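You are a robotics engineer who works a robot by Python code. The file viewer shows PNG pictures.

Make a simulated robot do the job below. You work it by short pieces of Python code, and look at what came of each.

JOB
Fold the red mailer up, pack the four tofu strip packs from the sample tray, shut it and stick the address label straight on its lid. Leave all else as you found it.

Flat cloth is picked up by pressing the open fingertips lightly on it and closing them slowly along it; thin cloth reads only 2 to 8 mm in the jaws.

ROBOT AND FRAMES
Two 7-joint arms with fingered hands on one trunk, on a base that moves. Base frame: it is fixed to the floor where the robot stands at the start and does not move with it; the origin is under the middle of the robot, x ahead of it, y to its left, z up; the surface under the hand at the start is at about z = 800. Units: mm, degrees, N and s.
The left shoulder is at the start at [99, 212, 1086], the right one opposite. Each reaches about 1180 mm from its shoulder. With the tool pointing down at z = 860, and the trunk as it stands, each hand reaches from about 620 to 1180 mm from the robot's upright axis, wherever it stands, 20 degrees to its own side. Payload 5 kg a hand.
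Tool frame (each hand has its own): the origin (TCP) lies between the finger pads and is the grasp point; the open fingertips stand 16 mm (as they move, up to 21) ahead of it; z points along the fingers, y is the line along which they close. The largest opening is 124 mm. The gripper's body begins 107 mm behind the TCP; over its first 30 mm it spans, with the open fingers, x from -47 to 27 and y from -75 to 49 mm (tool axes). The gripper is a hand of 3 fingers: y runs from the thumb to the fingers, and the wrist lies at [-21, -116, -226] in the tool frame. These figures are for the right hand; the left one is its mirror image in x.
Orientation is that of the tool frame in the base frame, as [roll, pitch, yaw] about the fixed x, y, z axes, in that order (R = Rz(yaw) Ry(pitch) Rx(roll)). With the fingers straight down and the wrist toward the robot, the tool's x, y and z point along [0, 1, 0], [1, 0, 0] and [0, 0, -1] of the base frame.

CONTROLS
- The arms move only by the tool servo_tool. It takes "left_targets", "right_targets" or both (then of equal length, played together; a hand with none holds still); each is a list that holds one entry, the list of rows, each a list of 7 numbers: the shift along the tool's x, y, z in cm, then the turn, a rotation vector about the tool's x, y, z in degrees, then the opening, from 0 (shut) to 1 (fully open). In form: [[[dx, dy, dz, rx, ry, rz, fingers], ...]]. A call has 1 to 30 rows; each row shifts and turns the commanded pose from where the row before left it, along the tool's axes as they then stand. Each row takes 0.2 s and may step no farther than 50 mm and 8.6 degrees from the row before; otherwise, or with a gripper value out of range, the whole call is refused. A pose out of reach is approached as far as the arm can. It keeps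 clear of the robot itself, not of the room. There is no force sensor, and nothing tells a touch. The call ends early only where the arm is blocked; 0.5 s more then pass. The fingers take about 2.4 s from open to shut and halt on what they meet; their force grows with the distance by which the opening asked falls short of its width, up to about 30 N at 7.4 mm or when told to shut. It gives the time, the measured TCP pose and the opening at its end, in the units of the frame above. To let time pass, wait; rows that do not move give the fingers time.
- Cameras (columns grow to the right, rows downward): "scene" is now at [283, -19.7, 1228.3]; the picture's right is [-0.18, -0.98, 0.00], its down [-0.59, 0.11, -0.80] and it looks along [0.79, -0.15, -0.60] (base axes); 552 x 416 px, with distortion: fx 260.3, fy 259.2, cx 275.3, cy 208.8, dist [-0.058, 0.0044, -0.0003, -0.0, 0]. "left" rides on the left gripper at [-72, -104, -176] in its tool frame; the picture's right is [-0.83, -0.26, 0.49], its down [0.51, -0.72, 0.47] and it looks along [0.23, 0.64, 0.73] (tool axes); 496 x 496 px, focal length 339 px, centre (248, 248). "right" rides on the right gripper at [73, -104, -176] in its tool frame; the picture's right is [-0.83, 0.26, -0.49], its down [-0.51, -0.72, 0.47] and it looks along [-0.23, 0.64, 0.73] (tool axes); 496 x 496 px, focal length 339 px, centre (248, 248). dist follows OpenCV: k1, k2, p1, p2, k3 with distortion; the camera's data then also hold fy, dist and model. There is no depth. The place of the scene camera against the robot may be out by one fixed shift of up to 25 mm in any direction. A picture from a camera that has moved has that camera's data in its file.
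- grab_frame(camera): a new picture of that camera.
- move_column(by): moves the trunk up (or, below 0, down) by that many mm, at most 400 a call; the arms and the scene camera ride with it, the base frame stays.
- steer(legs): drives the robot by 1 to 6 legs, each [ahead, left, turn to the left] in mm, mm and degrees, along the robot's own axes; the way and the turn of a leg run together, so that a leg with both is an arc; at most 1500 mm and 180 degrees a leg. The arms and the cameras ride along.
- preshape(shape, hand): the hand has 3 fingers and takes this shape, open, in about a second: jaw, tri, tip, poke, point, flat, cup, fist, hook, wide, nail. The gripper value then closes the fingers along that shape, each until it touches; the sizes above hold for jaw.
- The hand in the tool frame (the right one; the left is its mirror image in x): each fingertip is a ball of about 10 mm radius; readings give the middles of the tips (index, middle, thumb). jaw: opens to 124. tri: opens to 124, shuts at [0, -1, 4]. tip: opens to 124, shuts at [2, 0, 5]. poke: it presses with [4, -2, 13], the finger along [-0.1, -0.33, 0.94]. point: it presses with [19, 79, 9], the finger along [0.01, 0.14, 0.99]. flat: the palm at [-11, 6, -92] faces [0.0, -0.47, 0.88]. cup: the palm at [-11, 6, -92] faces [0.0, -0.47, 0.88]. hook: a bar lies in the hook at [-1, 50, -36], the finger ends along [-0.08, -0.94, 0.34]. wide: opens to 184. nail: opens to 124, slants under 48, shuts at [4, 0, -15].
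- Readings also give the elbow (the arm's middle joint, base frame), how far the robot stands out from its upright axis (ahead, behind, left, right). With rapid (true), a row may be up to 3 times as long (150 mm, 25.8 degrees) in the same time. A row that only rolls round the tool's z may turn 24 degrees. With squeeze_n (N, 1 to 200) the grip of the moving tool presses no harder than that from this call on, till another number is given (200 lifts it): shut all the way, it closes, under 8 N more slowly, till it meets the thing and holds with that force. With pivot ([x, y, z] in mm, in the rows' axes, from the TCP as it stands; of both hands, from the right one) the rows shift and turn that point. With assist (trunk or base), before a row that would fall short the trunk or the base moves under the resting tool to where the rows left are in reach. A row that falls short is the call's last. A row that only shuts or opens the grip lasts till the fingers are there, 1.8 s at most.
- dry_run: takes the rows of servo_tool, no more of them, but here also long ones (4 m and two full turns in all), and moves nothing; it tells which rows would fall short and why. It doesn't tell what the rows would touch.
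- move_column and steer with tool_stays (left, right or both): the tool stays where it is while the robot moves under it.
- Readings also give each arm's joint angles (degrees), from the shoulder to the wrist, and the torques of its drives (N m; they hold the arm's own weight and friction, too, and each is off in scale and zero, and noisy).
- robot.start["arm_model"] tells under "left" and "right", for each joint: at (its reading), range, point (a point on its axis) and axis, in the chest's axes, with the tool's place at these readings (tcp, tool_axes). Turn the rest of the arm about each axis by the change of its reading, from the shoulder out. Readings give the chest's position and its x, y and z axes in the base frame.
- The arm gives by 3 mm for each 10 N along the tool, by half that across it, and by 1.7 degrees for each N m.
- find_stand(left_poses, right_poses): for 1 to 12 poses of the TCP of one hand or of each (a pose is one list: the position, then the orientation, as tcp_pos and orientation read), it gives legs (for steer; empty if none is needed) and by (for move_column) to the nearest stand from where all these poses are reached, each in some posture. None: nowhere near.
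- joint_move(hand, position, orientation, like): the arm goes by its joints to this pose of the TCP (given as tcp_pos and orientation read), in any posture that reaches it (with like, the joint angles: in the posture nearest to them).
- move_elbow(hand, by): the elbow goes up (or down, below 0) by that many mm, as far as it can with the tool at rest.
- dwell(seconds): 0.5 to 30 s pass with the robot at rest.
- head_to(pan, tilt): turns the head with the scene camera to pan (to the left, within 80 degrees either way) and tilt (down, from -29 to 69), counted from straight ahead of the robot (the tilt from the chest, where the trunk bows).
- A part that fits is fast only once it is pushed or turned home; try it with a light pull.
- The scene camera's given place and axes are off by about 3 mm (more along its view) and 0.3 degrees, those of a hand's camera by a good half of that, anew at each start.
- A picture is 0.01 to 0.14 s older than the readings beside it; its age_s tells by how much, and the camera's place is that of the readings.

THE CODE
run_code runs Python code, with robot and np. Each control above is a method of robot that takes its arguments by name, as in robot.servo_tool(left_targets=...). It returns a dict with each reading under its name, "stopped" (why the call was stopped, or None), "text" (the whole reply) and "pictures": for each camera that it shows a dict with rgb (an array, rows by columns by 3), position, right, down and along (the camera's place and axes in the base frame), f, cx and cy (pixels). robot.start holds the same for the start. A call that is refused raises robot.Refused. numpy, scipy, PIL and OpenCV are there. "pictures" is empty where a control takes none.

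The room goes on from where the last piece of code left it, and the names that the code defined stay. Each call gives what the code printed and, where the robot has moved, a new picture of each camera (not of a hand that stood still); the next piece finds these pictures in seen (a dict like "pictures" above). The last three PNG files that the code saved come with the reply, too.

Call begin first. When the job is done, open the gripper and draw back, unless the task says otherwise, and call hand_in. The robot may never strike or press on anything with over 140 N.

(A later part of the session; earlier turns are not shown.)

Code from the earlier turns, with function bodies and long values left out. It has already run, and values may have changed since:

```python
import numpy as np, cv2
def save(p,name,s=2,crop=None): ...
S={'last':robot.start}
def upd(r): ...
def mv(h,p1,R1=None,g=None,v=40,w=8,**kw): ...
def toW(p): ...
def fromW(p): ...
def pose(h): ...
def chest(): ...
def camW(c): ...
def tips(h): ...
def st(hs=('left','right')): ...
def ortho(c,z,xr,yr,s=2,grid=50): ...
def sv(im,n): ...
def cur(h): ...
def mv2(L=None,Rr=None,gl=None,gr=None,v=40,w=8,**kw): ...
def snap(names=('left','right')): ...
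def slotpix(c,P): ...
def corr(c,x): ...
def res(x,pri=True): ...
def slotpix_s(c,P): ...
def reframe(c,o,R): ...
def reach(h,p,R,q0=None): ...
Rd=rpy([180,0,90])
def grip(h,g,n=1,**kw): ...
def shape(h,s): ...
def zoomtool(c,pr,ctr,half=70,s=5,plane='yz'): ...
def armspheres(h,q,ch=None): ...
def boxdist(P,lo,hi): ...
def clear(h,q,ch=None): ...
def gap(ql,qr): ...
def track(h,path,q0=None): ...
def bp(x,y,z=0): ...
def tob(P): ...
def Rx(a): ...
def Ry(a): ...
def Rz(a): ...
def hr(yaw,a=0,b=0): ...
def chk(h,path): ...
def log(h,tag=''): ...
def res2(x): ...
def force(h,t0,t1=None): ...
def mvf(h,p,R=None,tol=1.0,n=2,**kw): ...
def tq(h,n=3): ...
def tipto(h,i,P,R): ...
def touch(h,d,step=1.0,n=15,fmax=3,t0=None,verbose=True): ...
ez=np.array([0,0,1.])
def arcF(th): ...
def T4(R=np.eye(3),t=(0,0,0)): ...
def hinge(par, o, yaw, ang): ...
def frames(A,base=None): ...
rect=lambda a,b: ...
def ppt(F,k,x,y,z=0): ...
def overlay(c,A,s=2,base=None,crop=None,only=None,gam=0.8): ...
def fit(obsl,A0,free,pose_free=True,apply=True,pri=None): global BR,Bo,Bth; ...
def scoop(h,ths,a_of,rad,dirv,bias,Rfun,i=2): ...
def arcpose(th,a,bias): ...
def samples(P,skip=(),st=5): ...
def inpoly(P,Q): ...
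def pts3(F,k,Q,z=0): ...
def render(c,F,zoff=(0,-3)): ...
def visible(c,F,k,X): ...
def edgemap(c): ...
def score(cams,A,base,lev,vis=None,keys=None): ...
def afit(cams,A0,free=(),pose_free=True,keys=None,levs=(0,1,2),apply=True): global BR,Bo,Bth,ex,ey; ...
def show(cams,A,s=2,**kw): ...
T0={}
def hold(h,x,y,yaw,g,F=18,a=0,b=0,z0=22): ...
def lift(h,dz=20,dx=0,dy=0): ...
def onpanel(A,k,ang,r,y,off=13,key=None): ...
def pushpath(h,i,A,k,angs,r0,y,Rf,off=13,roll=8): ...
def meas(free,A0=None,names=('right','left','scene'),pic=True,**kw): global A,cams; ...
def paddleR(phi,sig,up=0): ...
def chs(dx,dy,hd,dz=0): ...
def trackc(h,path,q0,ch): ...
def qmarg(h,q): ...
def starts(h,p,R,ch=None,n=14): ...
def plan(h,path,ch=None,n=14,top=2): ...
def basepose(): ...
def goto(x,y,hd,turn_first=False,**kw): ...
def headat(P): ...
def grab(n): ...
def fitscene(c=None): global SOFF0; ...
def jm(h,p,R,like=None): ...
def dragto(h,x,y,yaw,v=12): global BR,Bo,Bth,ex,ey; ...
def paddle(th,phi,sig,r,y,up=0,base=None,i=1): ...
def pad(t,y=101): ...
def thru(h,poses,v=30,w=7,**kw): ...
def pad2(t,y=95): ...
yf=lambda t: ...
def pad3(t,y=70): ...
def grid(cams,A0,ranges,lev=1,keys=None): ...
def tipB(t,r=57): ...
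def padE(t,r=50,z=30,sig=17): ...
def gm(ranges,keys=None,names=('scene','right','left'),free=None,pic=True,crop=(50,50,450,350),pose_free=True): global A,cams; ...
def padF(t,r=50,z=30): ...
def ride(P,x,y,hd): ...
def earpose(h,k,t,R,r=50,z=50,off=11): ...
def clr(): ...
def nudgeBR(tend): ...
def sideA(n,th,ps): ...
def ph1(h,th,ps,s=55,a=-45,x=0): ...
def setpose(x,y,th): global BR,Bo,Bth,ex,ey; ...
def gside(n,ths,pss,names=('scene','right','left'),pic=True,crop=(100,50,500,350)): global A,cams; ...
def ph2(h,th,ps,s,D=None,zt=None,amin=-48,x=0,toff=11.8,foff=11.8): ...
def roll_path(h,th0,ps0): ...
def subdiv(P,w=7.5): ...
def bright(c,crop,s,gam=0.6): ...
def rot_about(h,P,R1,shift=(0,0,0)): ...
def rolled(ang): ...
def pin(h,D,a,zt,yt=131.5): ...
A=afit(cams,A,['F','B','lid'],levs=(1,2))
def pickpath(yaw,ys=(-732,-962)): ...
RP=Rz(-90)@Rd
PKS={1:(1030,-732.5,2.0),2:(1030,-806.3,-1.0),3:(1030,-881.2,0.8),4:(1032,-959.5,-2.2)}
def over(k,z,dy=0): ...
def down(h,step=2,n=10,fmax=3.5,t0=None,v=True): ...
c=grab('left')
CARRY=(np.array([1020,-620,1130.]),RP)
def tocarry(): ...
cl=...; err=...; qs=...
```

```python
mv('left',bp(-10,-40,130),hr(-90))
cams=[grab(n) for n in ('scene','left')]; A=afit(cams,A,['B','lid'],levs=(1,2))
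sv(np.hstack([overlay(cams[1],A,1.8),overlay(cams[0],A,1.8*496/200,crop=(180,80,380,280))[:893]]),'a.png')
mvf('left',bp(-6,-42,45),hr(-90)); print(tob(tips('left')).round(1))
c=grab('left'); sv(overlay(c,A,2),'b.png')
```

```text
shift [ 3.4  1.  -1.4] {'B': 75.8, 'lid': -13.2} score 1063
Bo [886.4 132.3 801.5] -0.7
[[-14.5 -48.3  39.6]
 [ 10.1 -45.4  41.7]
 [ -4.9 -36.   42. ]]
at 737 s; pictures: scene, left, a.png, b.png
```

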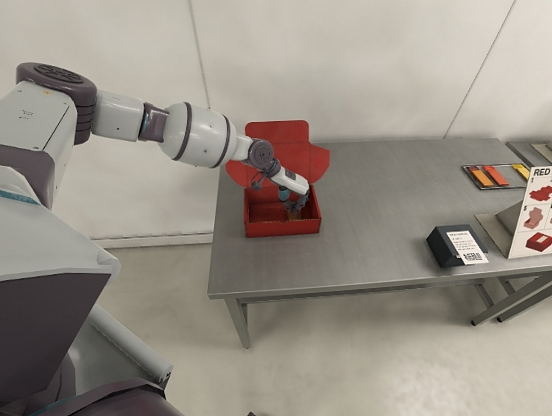

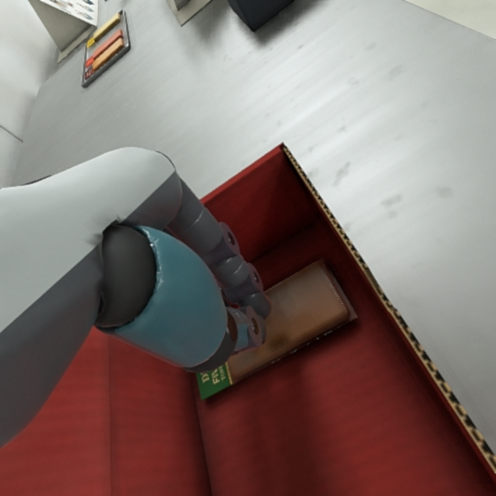

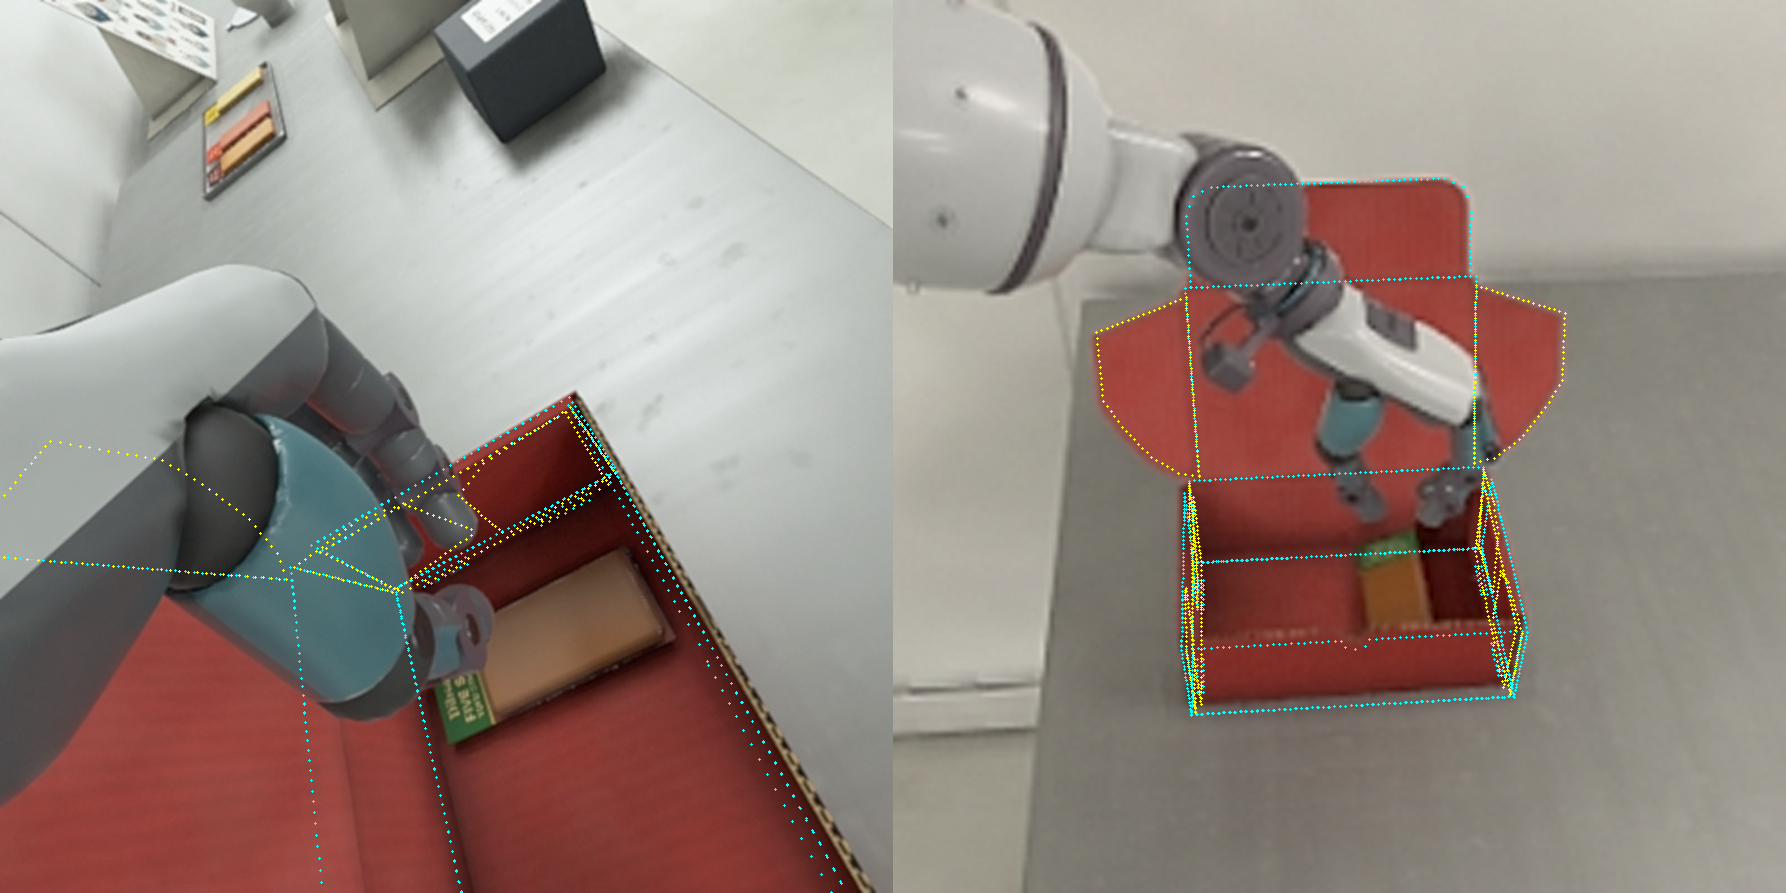

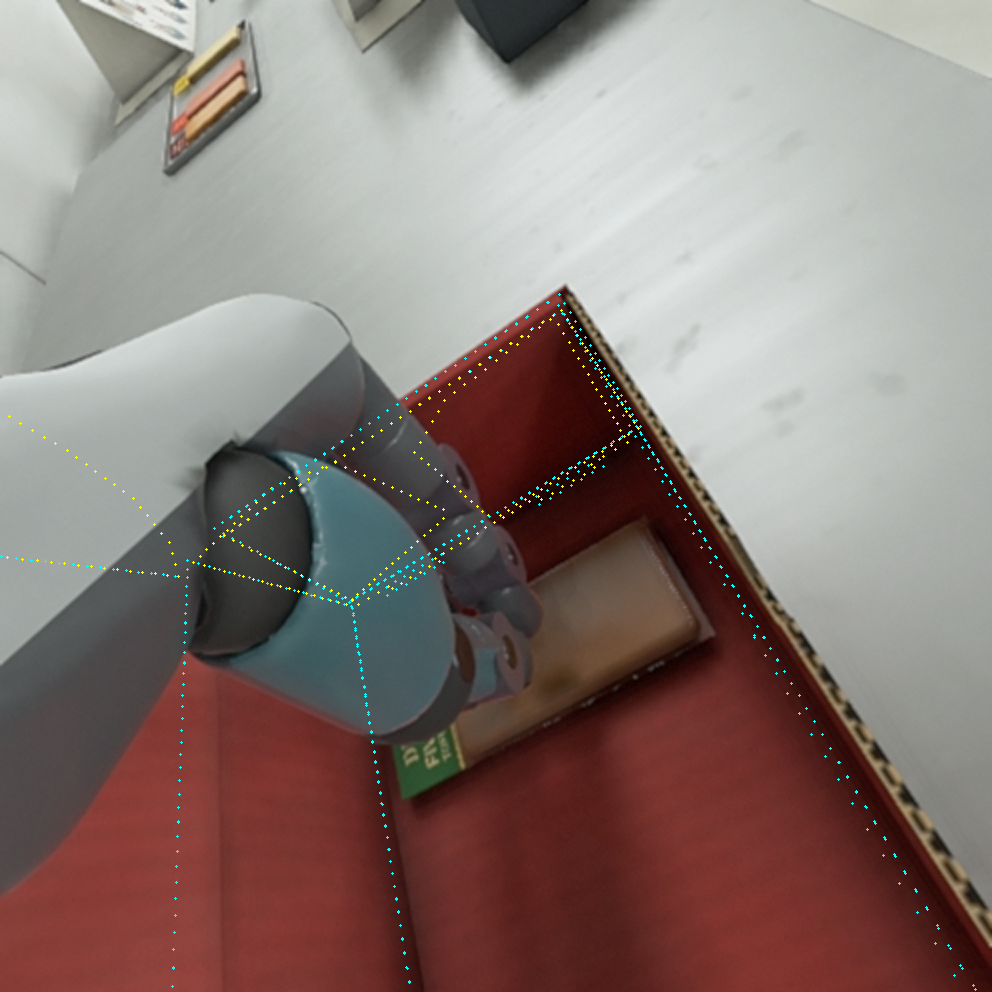

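```python
grip('left',0.45,2,squeeze_n=200)
mv('left',bp(-20,-20,170),hr(-90))
setpose(883,131.3,0.7); A.update(B=88.6,lid=-25.4,F=90.6)
cams=[grab(n) for n in ('scene','left')]
sv(np.hstack([overlay(cams[1],A,1.8),overlay(cams[0],A,1.8*496/200,crop=(180,80,380,280))[:893]]),'a.png')
sv((np.clip(ortho(cams[1],810,(790,980),(0,260),3.5,20)/255.,0,1)**0.6*255).astype(np.uint8),'b.png')
```

```text
at 739 s; pictures: scene, left, a.png, b.png
```

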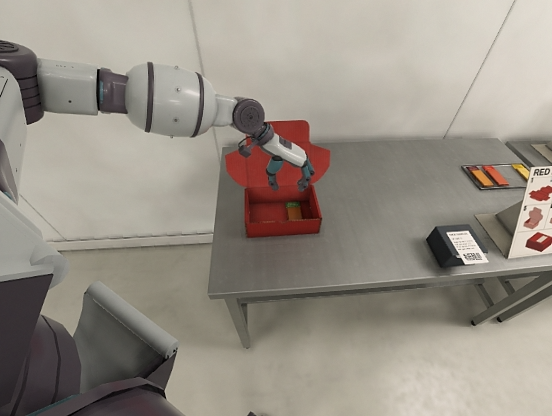

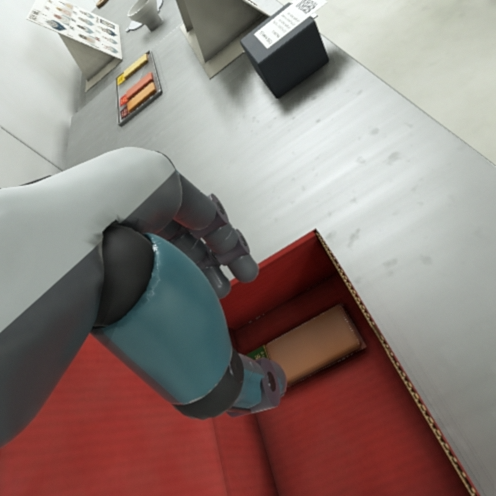

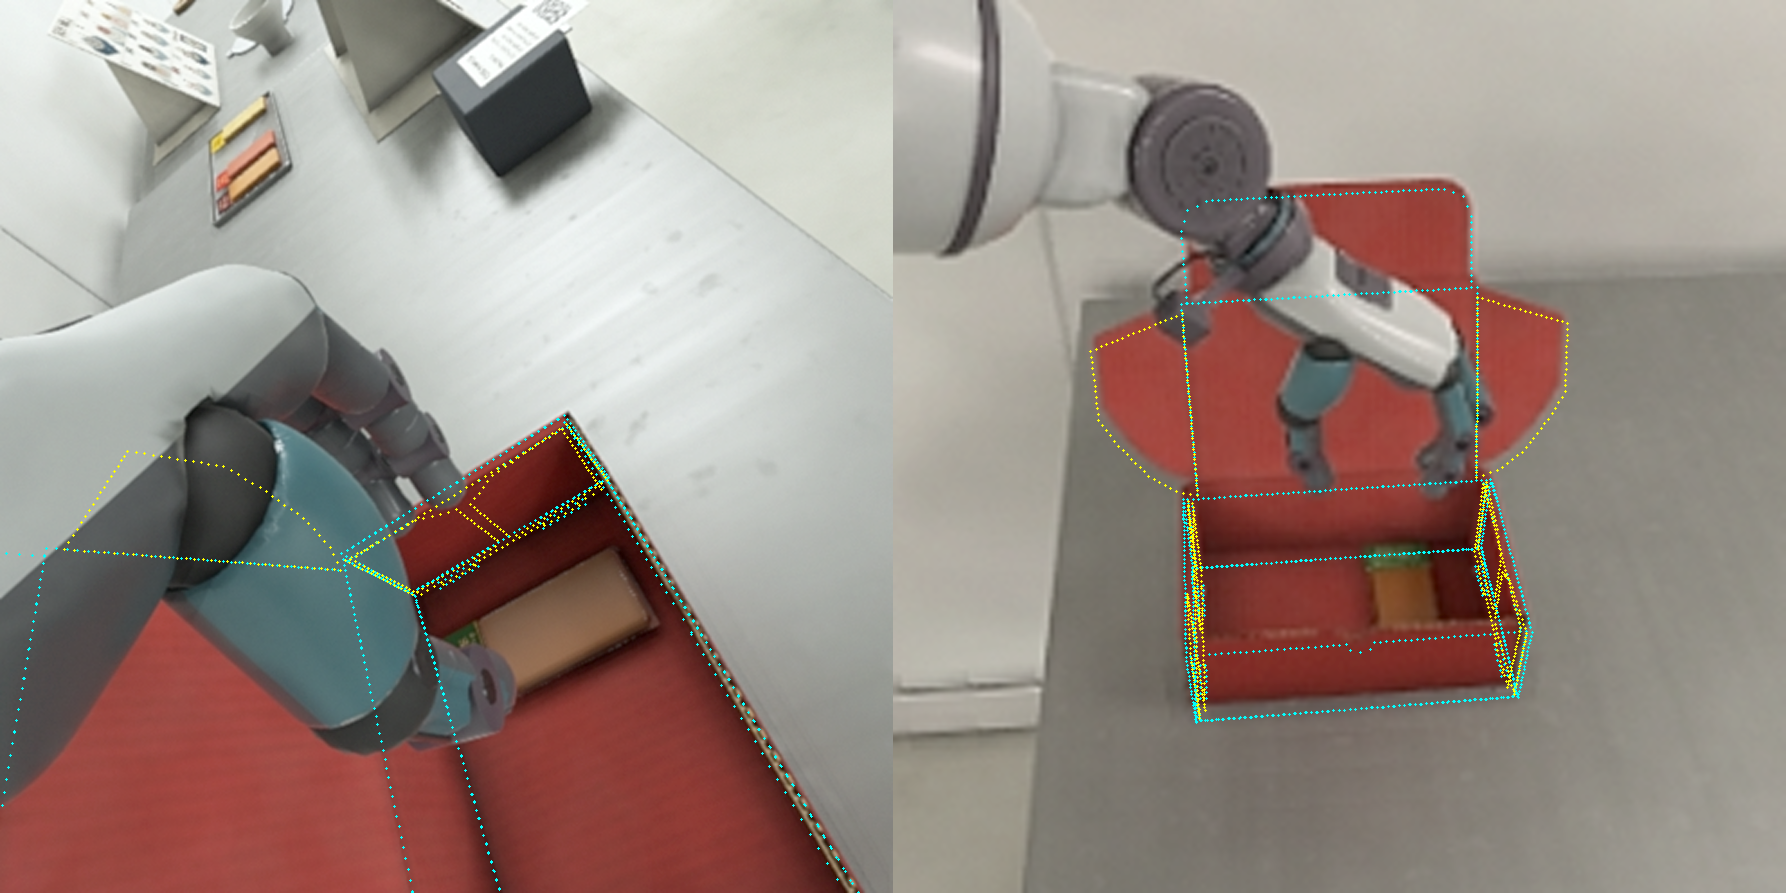

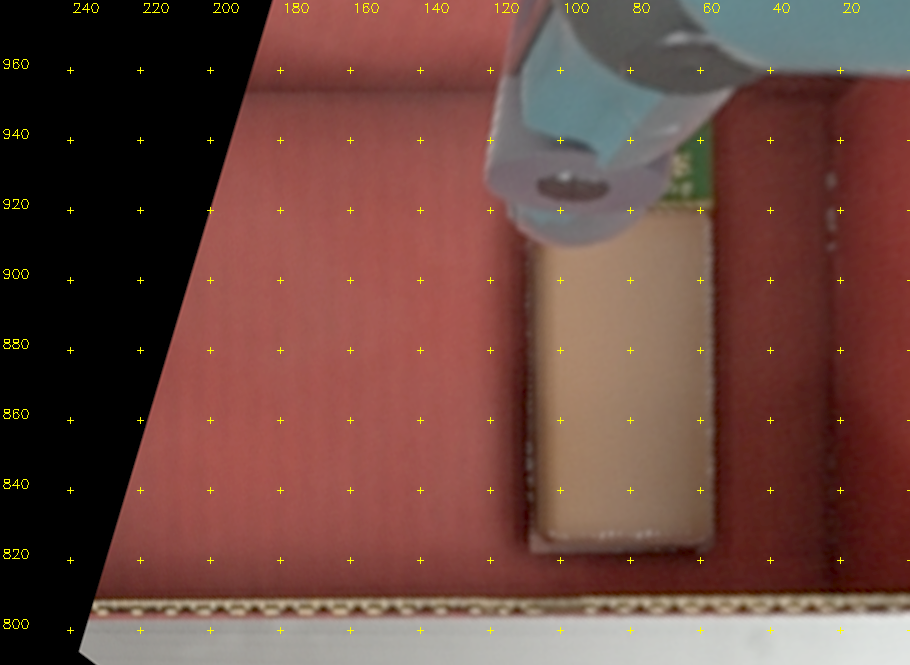

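```python
setpose(882,131.5,0.1)
mv('left',[883,138,1130],RP); goto(305,-553,-35); st(); clr()
headat([1040,-800,850])
path=[(np.array([1040,-700,1000.]),RP),(np.array([1075,-740,900.]),RP)]
chk('left',path); thru('left',path); clr()
c=grab('left'); sv(ortho(c,810,(955,1125),(-1020,-680),3.5,20),'a.png')
```

```text
base [ 298.  -539.2  -35.7] None
left [ 999.4 -624.6 1131. ] [180.    0.2  -1.5] w 56.3 jaw q [115, 73, -110, 107, 111, -50, -30] el [ 830. -115. 1401.] tips [[989.4, -661.5, 1126.3], [1013.7, -663.2, 1126.2], [1000.2, -585.8, 1127.3]]
right [  488.  -1362.5  1320.9] [-179.9    0.3  101. ] w 48.6 jaw q [70, 68, -26, 84, 97, -95, -34] el [   78. -1184.  1306.] tips [[519.6, -1347.0, 1315.8], [525.3, -1370.4, 1316.5], [452.6, -1369.4, 1316.8]]
t 747.3 stopped None
{'left': {'table': 379, 'disp': 371, 'card': 211}, 'right': {'table': 647, 'disp': 683, 'card': 532}}
left err 0.0 {'table': 146, 'disp': 311, 'card': 161} gap 550 [92, 51, -110, 80, 117, -33, -44]
{'left': {'table': 147, 'disp': 312, 'card': 165}, 'right': {'table': 647, 'disp': 682, 'card': 532}}
at 751 s; pictures: scene, right, left, a.png
```

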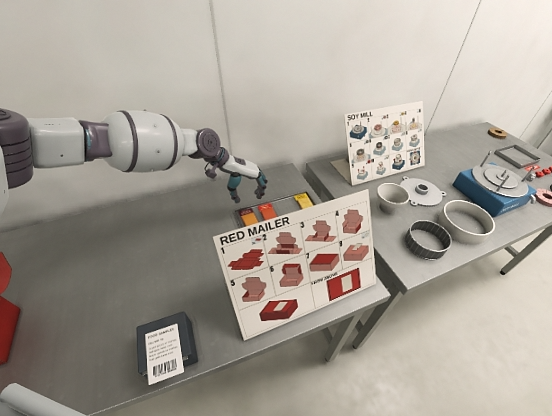

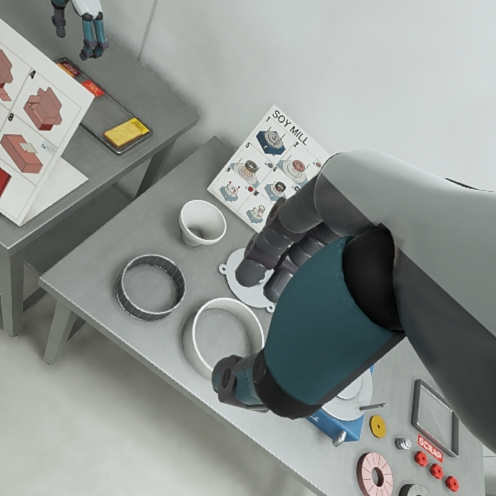

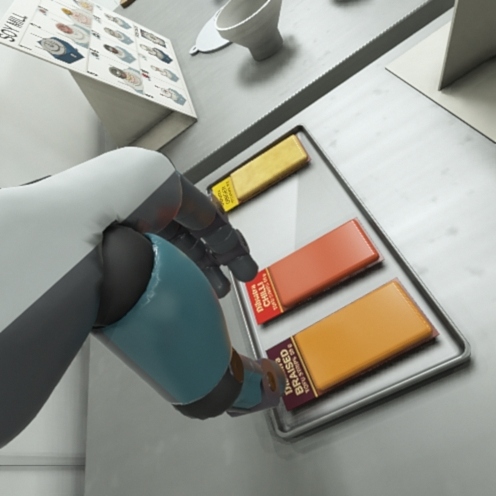

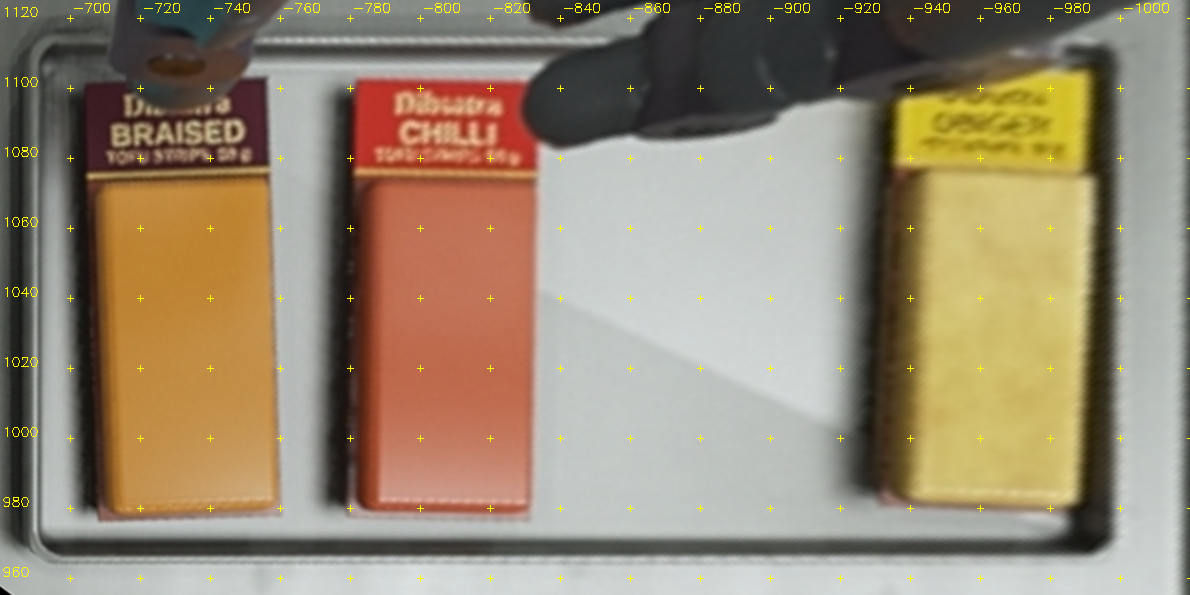

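```python
PKS[2]=(1031,-806.3,-1.0)
grip('left',0.45,2); upd(robot.dwell(seconds=0.5))
p,R=over(2,850,-2.0); mvf('left',p,R); p,R=over(2,831,-2.0); mvf('left',p,R,tol=0.8); print(tips('left').round(1))
T0['left']=np.array(S['last']['left_joint torques'])
mv('left',cur('left')[0]-ez*6); down('left',2,7,7,T0['left'])
grip('left',0.0,1,squeeze_n=6); grip('left',0.0,3); print(S['last']['left_gripper_width'],tips('left').round(1),force('left',T0['left']).round(1))
p,R=pose('left'); mv('left',np.array([cur('left')[0][0],cur('left')[0][1],p[2]+7]),v=4)
ims=[]
for i in range(4):
    print(S['last']['clock'],S['last']['left_gripper_width'],np.round(S['last']['left_fingertips'],1).tolist(),tips('left')[:,2].round(1))
    c=grab('left'); ims.append(cv2.resize(c['rgb'][230:400,210:380],None,fx=3,fy=3,interpolation=cv2.INTER_CUBIC))
    if i<3: upd(robot.dwell(seconds=7))
sv(np.vstack([np.hstack(ims[:2]),np.hstack(ims[2:])]),'a.png')
```

```text
[[1021.4 -845.   826.2]
 [1045.8 -846.5  826.1]
 [1031.8 -769.2  827.3]]
0 cmd [1031.  -808.3  823. ] tips [[1022.0, -845.5, 819.4], [1032.4, -769.8, 820.5]] F [-0.4 -0.4 -0.5]
1 cmd [1031.  -808.3  821. ] tips [[1021.4, -845.2, 816.0], [1031.8, -769.4, 817.1]] F [ 0.  -0.6 -0.6]
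2 cmd [1031.  -808.3  819. ] tips [[1022.8, -845.8, 815.4], [1033.2, -770.1, 816.5]] F [ 0.2 -0.7  1.1]
3 cmd [1031.  -808.3  817. ] tips [[1022.8, -846.0, 815.3], [1033.1, -770.2, 816.3]] F [-0.4 -0.9  4.4]
4 cmd [1031.  -808.3  815. ] tips [[1022.8, -845.2, 814.5], [1033.1, -769.2, 816.8]] F [ 0.3 -0.3  8.2]
45.1 [[1023.6 -840.4  816.6]
 [1047.3 -840.7  816.9]
 [1032.4 -773.1  818. ]] [-0.2 -2.5  7.6]
762.5 44.2 [[-9.3, 29.0, 4.6], [16.2, 31.0, 4.8], [0.1, -36.3, 3.5]] [824.  823.7 825.2]
769.5 43.8 [[-9.3, 29.0, 4.6], [16.2, 31.0, 4.8], [0.1, -36.3, 3.5]] [823.6 823.3 824.8]
776.5 43.8 [[-9.3, 29.0, 4.6], [16.2, 31.0, 4.8], [0.1, -36.3, 3.5]] [823.6 823.3 824.8]
783.5 43.8 [[-9.3, 29.0, 4.6], [16.2, 31.0, 4.8], [0.1, -36.3, 3.5]] [823.6 823.3 824.8]
at 783 s; pictures: scene, left, a.png
```

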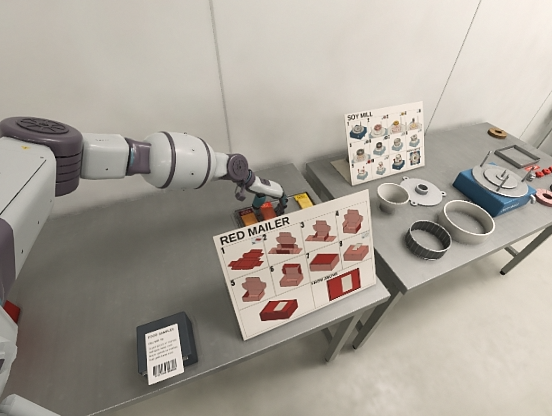

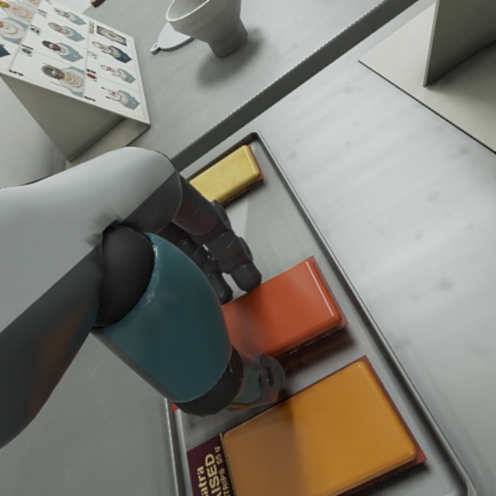

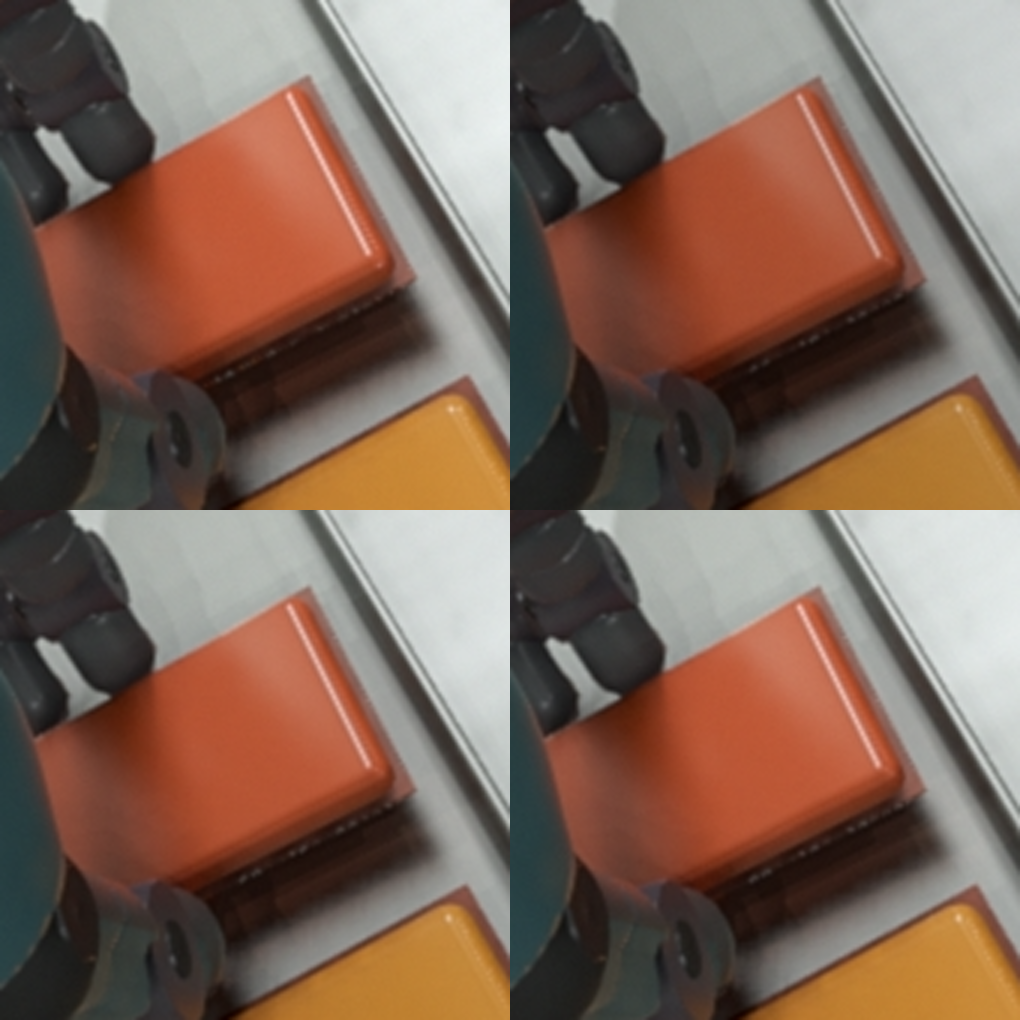

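```python
print(pose('left')[0].round(1),tips('left').round(1))
mv('left',cur('left')[0]+ez*14,v=5)
p,R=cur('left'); t=tips('left'); mid=(t[2]+(t[0]+t[1])/2)/2; dy=-732.5-mid[1]
p1,R1=rot_about('left',mid,Rz(2.0-90)@Rd,(0,dy,0))
mv('left',p1,R1,v=10); print(tips('left').round(1))
T0['left']=np.array(S['last']['left_joint torques'])
down('left',1.5,8,2.5,T0['left'])
c=grab('left'); save(c,'a.png',3,(120,130,450,480))
```

```text
[1031.8 -807.9  828.2] [[1021.9 -836.7  823.6]
 [1047.4 -839.2  823.3]
 [1032.6 -771.6  824.8]]
[[1023.3 -765.2  838.5]
 [1048.8 -766.5  838.1]
 [1030.7 -699.7  839.3]]
0 cmd [1031.2 -735.7  841.1] tips [[1023.0, -764.4, 837.4], [1030.4, -698.8, 838.2]] F [-0.3  1.1  1. ]
1 cmd [1031.2 -735.7  839.6] tips [[1023.1, -764.9, 834.3], [1030.6, -699.3, 834.8]] F [0.8 1.  1.8]
2 cmd [1031.2 -735.7  838.1] tips [[1022.2, -764.3, 833.9], [1029.7, -698.7, 834.4]] F [-0.   1.4  2.5]
3 cmd [1031.2 -735.7  836.6] tips [[1022.7, -762.8, 833.0], [1030.1, -697.3, 833.5]] F [-1.3  2.1  2.2]
4 cmd [1031.2 -735.7  835.1] tips [[1023.6, -762.6, 831.5], [1031.0, -697.0, 832.0]] F [0.2 2.  1.4]
5 cmd [1031.2 -735.7  833.6] tips [[1023.2, -764.3, 829.9], [1030.6, -698.8, 830.4]] F [0.6 2.7 2.2]
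6 cmd [1031.2 -735.7  832.1] tips [[1024.2, -763.6, 828.1], [1031.7, -698.0, 828.9]] F [0.5 2.2 4.9]
at 791 s; pictures: scene, left, a.png
```

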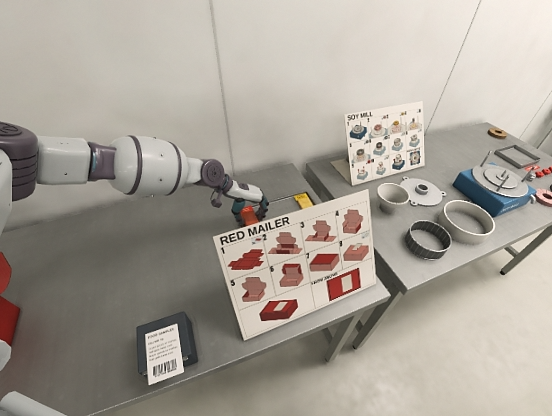

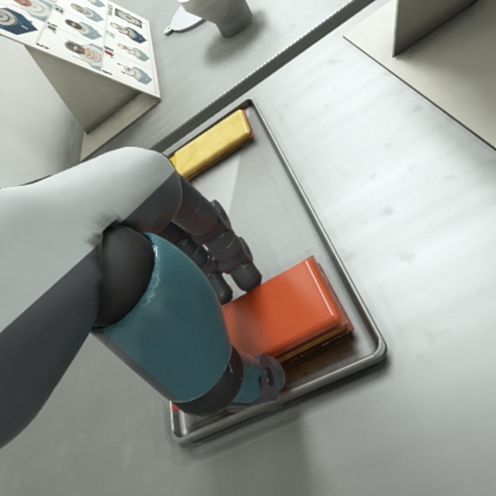

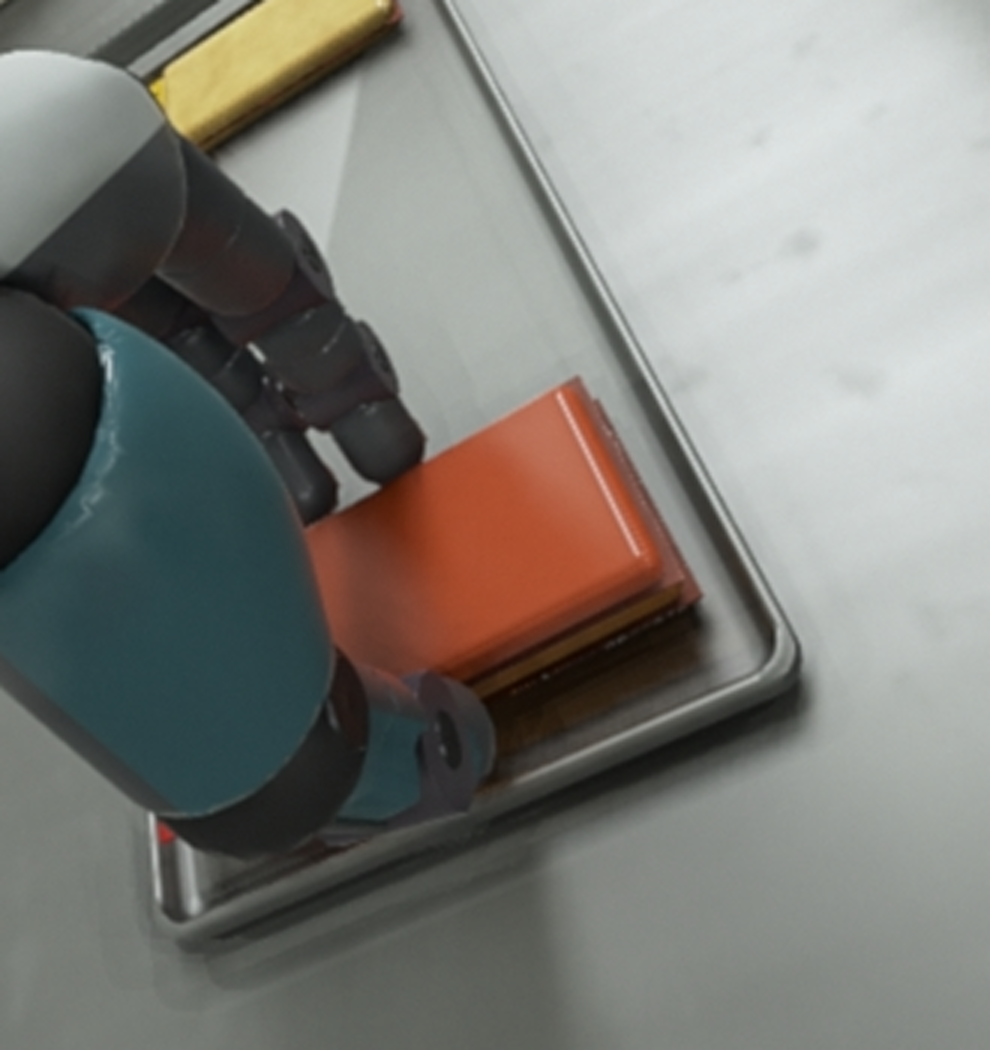

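```python
grip('left',0.42,3); upd(robot.dwell(seconds=0.5)); print(tips('left').round(1))
T0['left']=np.array(S['last']['left_joint torques'])
for i in range(5):
    if tips('left')[:,2].mean()<823.2: break
    if down('left',1.5,1,4,T0['left']): break
grip('left',0.0,1,squeeze_n=10); grip('left',0.0,3); print(S['last']['left_gripper_width'],tips('left').round(1))
ZG=tips('left')[:,2].mean()
mv('left',cur('left')[0]+ez*30,v=6); print(S['last']['left_gripper_width'],np.round(S['last']['left_fingertips'],1).tolist())
c=grab('left'); save(c,'a.png',3,(120,130,450,480))
```

```text
[[1024.  -769.7  827.2]
 [1048.9 -768.6  827.9]
 [1031.9 -695.8  828.2]]
0 cmd [1031.2 -735.7  830.6] tips [[1024.7, -770.4, 824.5], [1032.6, -696.5, 825.5]] F [-1. -1. -1.]
0 cmd [1031.2 -735.7  829.1] tips [[1022.9, -770.0, 822.4], [1030.9, -696.1, 823.4]] F [-0.3  0.9  1.2]
44.2 [[1023.6 -765.1  823.3]
 [1047.8 -765.4  824.3]
 [1029.7 -700.4  823. ]]
44.2 [[-8.3, 30.6, 4.6], [15.9, 31.6, 3.7], [-0.4, -33.9, 4.5]]
at 797 s; pictures: scene, left, a.png
```

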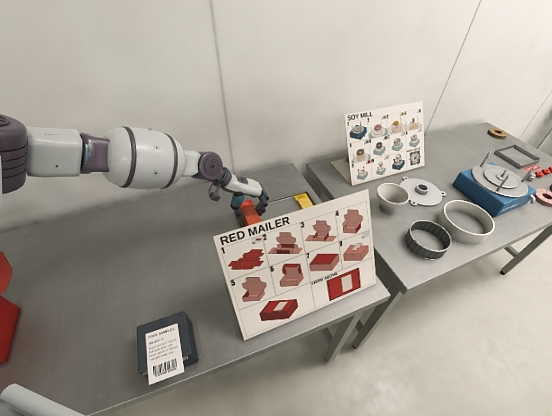

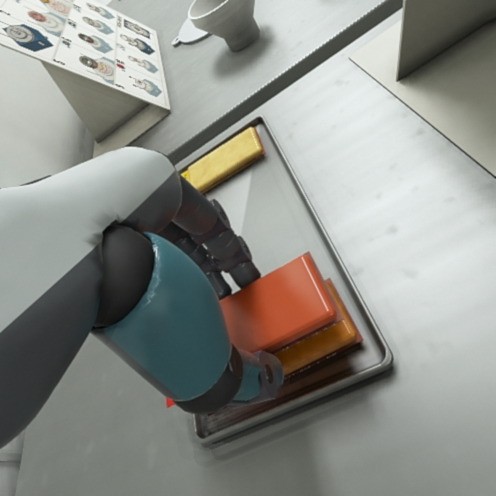

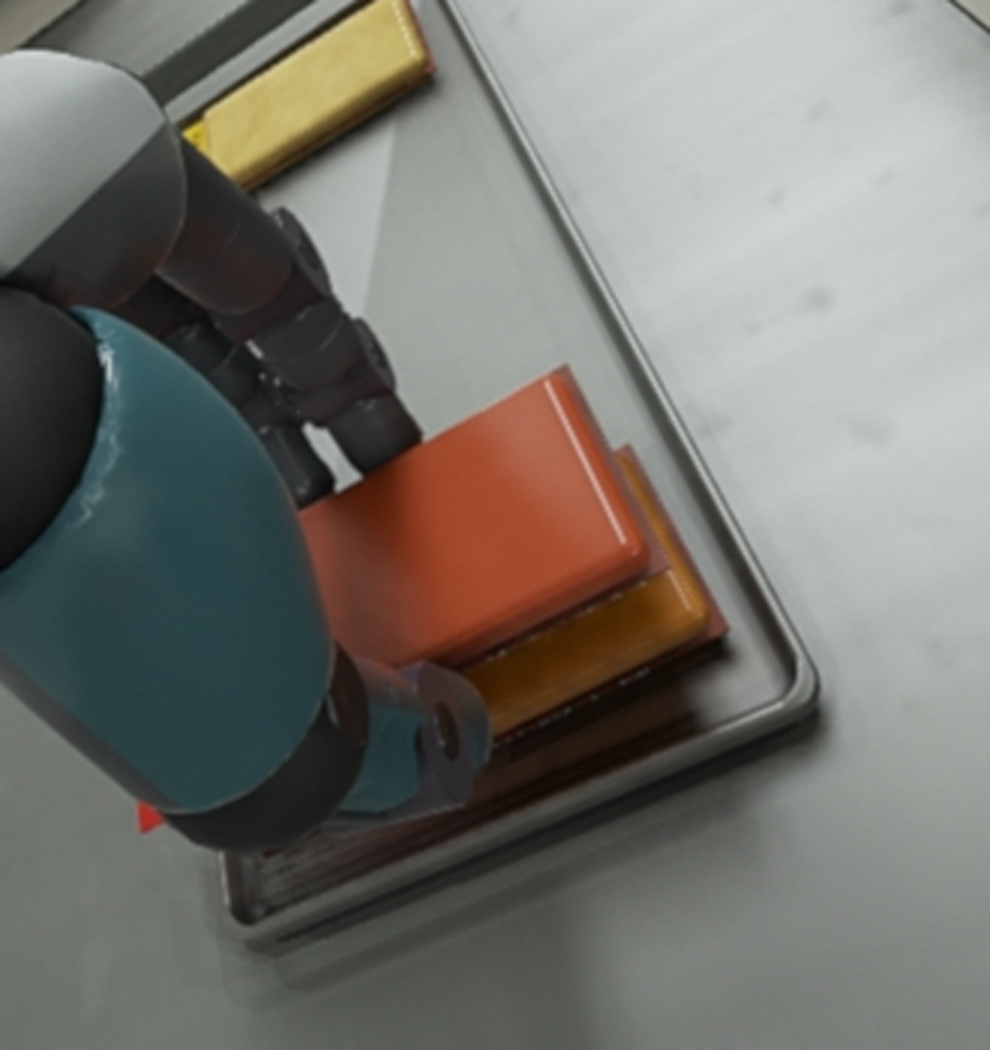

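```python
def carry():
    p,R=cur('left'); path=[(np.array([1030,max(p[1],-735),860.]),RP),(np.array([1020,-500,870.]),RP),(np.array([880,-370,915.]),RP)]
    chk('left',path); thru('left',path,v=18); clr(); print('w',S['last']['left_gripper_width'])
    bx,by,bh=basepose(); goto(bx,by+400,bh); st(('left',)); clr()
carry(); headat([883,131,850])
```

```text
left err 0.2 {'table': 106, 'disp': 114, 'card': 110} gap 551 [89, 100, -112, 118, 112, -34, -59]
{'left': {'table': 160, 'disp': 114, 'card': 172}, 'right': {'table': 647, 'disp': 680, 'card': 532}}
w 44.5
base [ 289.3 -143.2  -35.9] None
left [874.5  29.5 913.8] [ 1.797e+02  1.000e-01 -3.000e-01] w 44.5 jaw q [85, 101, -108, 118, 114, -33, -61] el [ 662.  438. 1371.] tips [[866.1, -1.1, 909.4], [890.2, -2.2, 910.2], [874.3, 63.3, 909.1]]
t 806.8 stopped None
{'left': {'table': 158, 'disp': 342, 'card': 566}, 'right': {'table': 594, 'disp': 570, 'card': 434}}
at 808 s; pictures: scene, right, left
```

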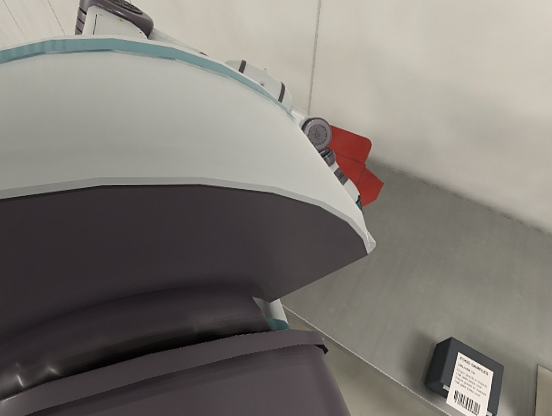

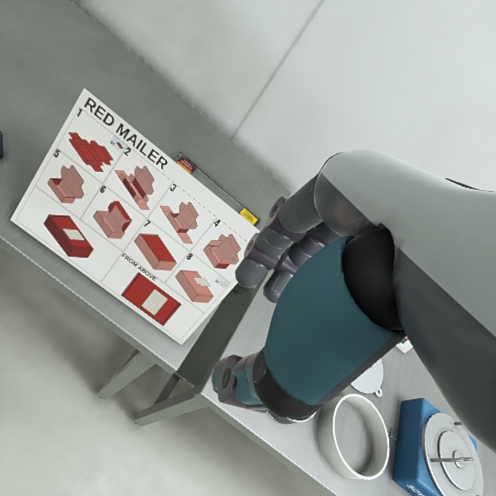

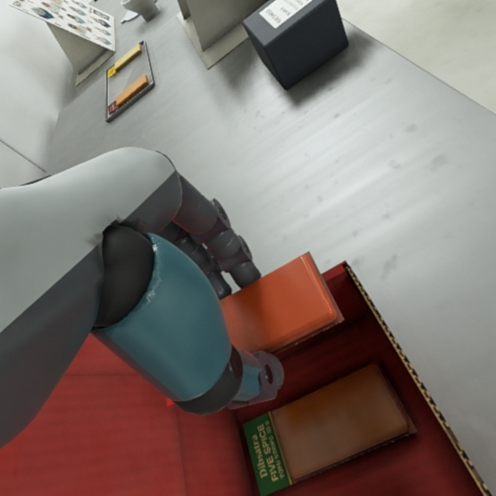

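```python
def place(x,y,ztip,yaw=0,a=0):
    R=Rz(yaw-90)@Rd@Rx(a)
    t=np.array(S['last']['left_fingertips']); m=(t[2]+(t[0]+t[1])/2)/2; m[0]=0
    P=lambda z: np.array([x,y,z])-R@m
    mv('left',P(912),R,v=18); mvf('left',P(ztip+14),R,v=15,tol=1.5,n=1); T0['left']=np.array(S['last']['left_joint torques'])
    mv('left',cur('left')[0]-ez*6); down('left',2,8,3,T0['left'])
    grip('left',0.42,3); upd(robot.dwell(seconds=0.5)); print(tips('left').round(1))
    mv('left',cur('left')[0]+ez*105,v=15)
place(877,160,815)
mv('left',[900,120,960],RP)
c=grab('left'); sv((np.clip(ortho(c,812,(790,980),(0,260),3.5,20)/255.,0,1)**0.6*255).astype(np.uint8),'b.png')
```

```text
0 cmd [877.  158.6 825.3] tips [[871.0, 127.3, 820.3], [878.7, 191.8, 820.3]] F [ 0.2 -0.6 -0.6]
1 cmd [877.  158.6 823.3] tips [[869.9, 127.4, 819.8], [877.6, 191.9, 819.8]] F [ 0.8 -1.6 -3.7]
2 cmd [877.  158.6 821.3] tips [[868.4, 128.7, 817.0], [876.1, 193.2, 817.0]] F [ 0.3 -0.1  1.8]
3 cmd [877.  158.6 819.3] tips [[870.1, 128.2, 815.6], [877.7, 192.7, 815.6]] F [ 0.5 -0.2 -0.4]
4 cmd [877.  158.6 817.3] tips [[869.7, 127.2, 814.5], [877.7, 192.4, 815.2]] F [ 0.5 -2.3 -0. ]
5 cmd [877.  158.6 815.3] tips [[869.7, 126.8, 814.2], [877.9, 192.7, 815.8]] F [ 0.5 -1.8  5.3]
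[[869.8 123.4 814.2]
 [894.2 123.6 815.4]
 [879.  197.4 815.9]]
at 821 s; pictures: scene, left, b.png
```

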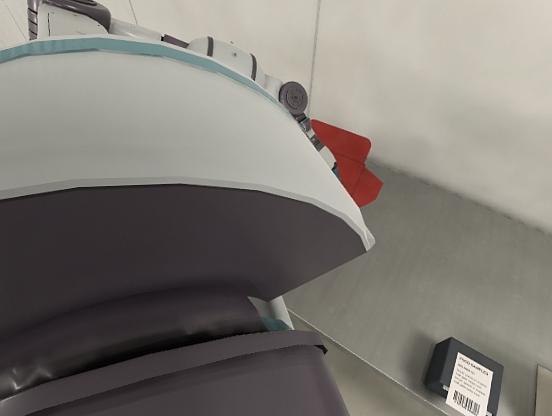

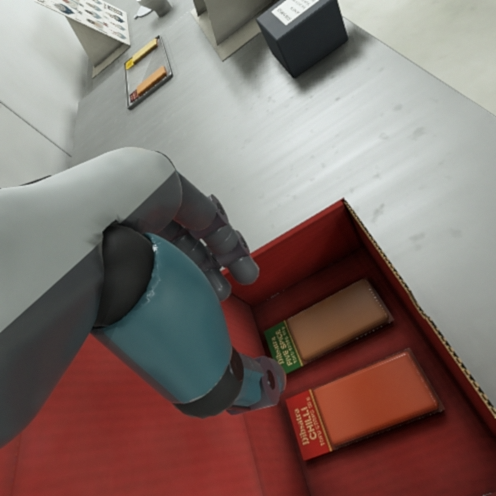

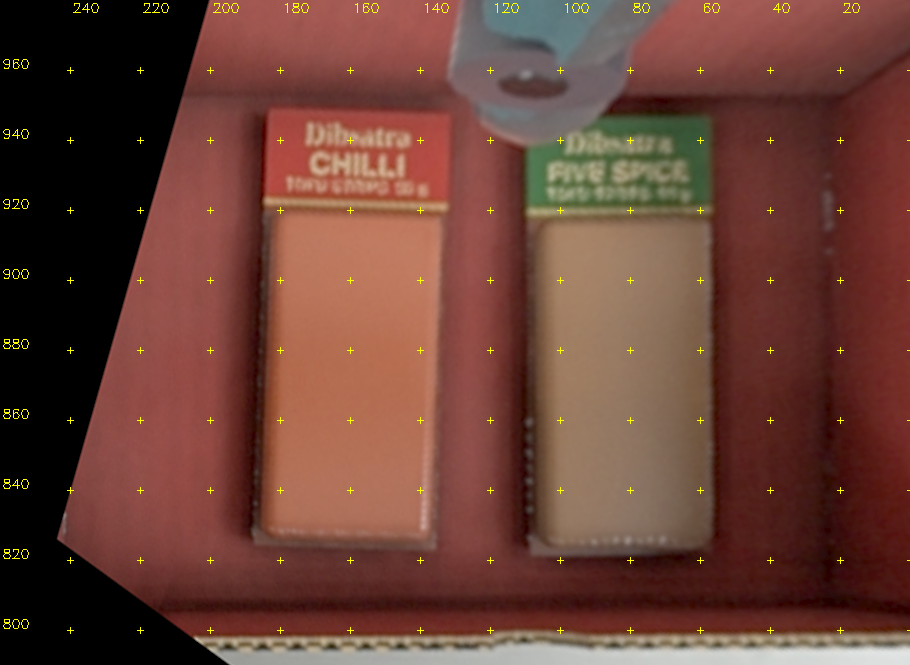

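```python
def back():
    mv('left',[880,30,960],RP); goto(305,-553,-35); clr()
    path=[(np.array([1020,-500,940.]),RP),(np.array([1050,-720,910.]),RP)]
    chk('left',path); thru('left',path,v=35); clr()
back(); headat([1040,-800,850])
mv('left',[1085,-860,890],RP); clr()
c=grab('left'); sv(ortho(c,810,(955,1125),(-1020,-680),3.5,20),'a.png')
chk('left',[(np.array([1027,-950,860.]),RP),(np.array([1027,-950,820.]),RP)])
```

```text
base [ 308.3 -551.1  -35.2] None
{'left': {'table': 207, 'disp': 158, 'card': 179}, 'right': {'table': 642, 'disp': 676, 'card': 527}}
left err 0.0 {'table': 156, 'disp': 183, 'card': 140} gap 559 [88, 58, -100, 90, 104, -36, -34]
{'left': {'table': 154, 'disp': 291, 'card': 143}, 'right': {'table': 645, 'disp': 680, 'card': 527}}
{'left': {'table': 136, 'disp': 328, 'card': 170}, 'right': {'table': 646, 'disp': 681, 'card': 528}}
left err 0.0 {'table': 66, 'disp': 295, 'card': 97} gap 509 [82, 28, -102, 62, 106, -31, -32]
at 833 s; pictures: scene, right, left, a.png
```

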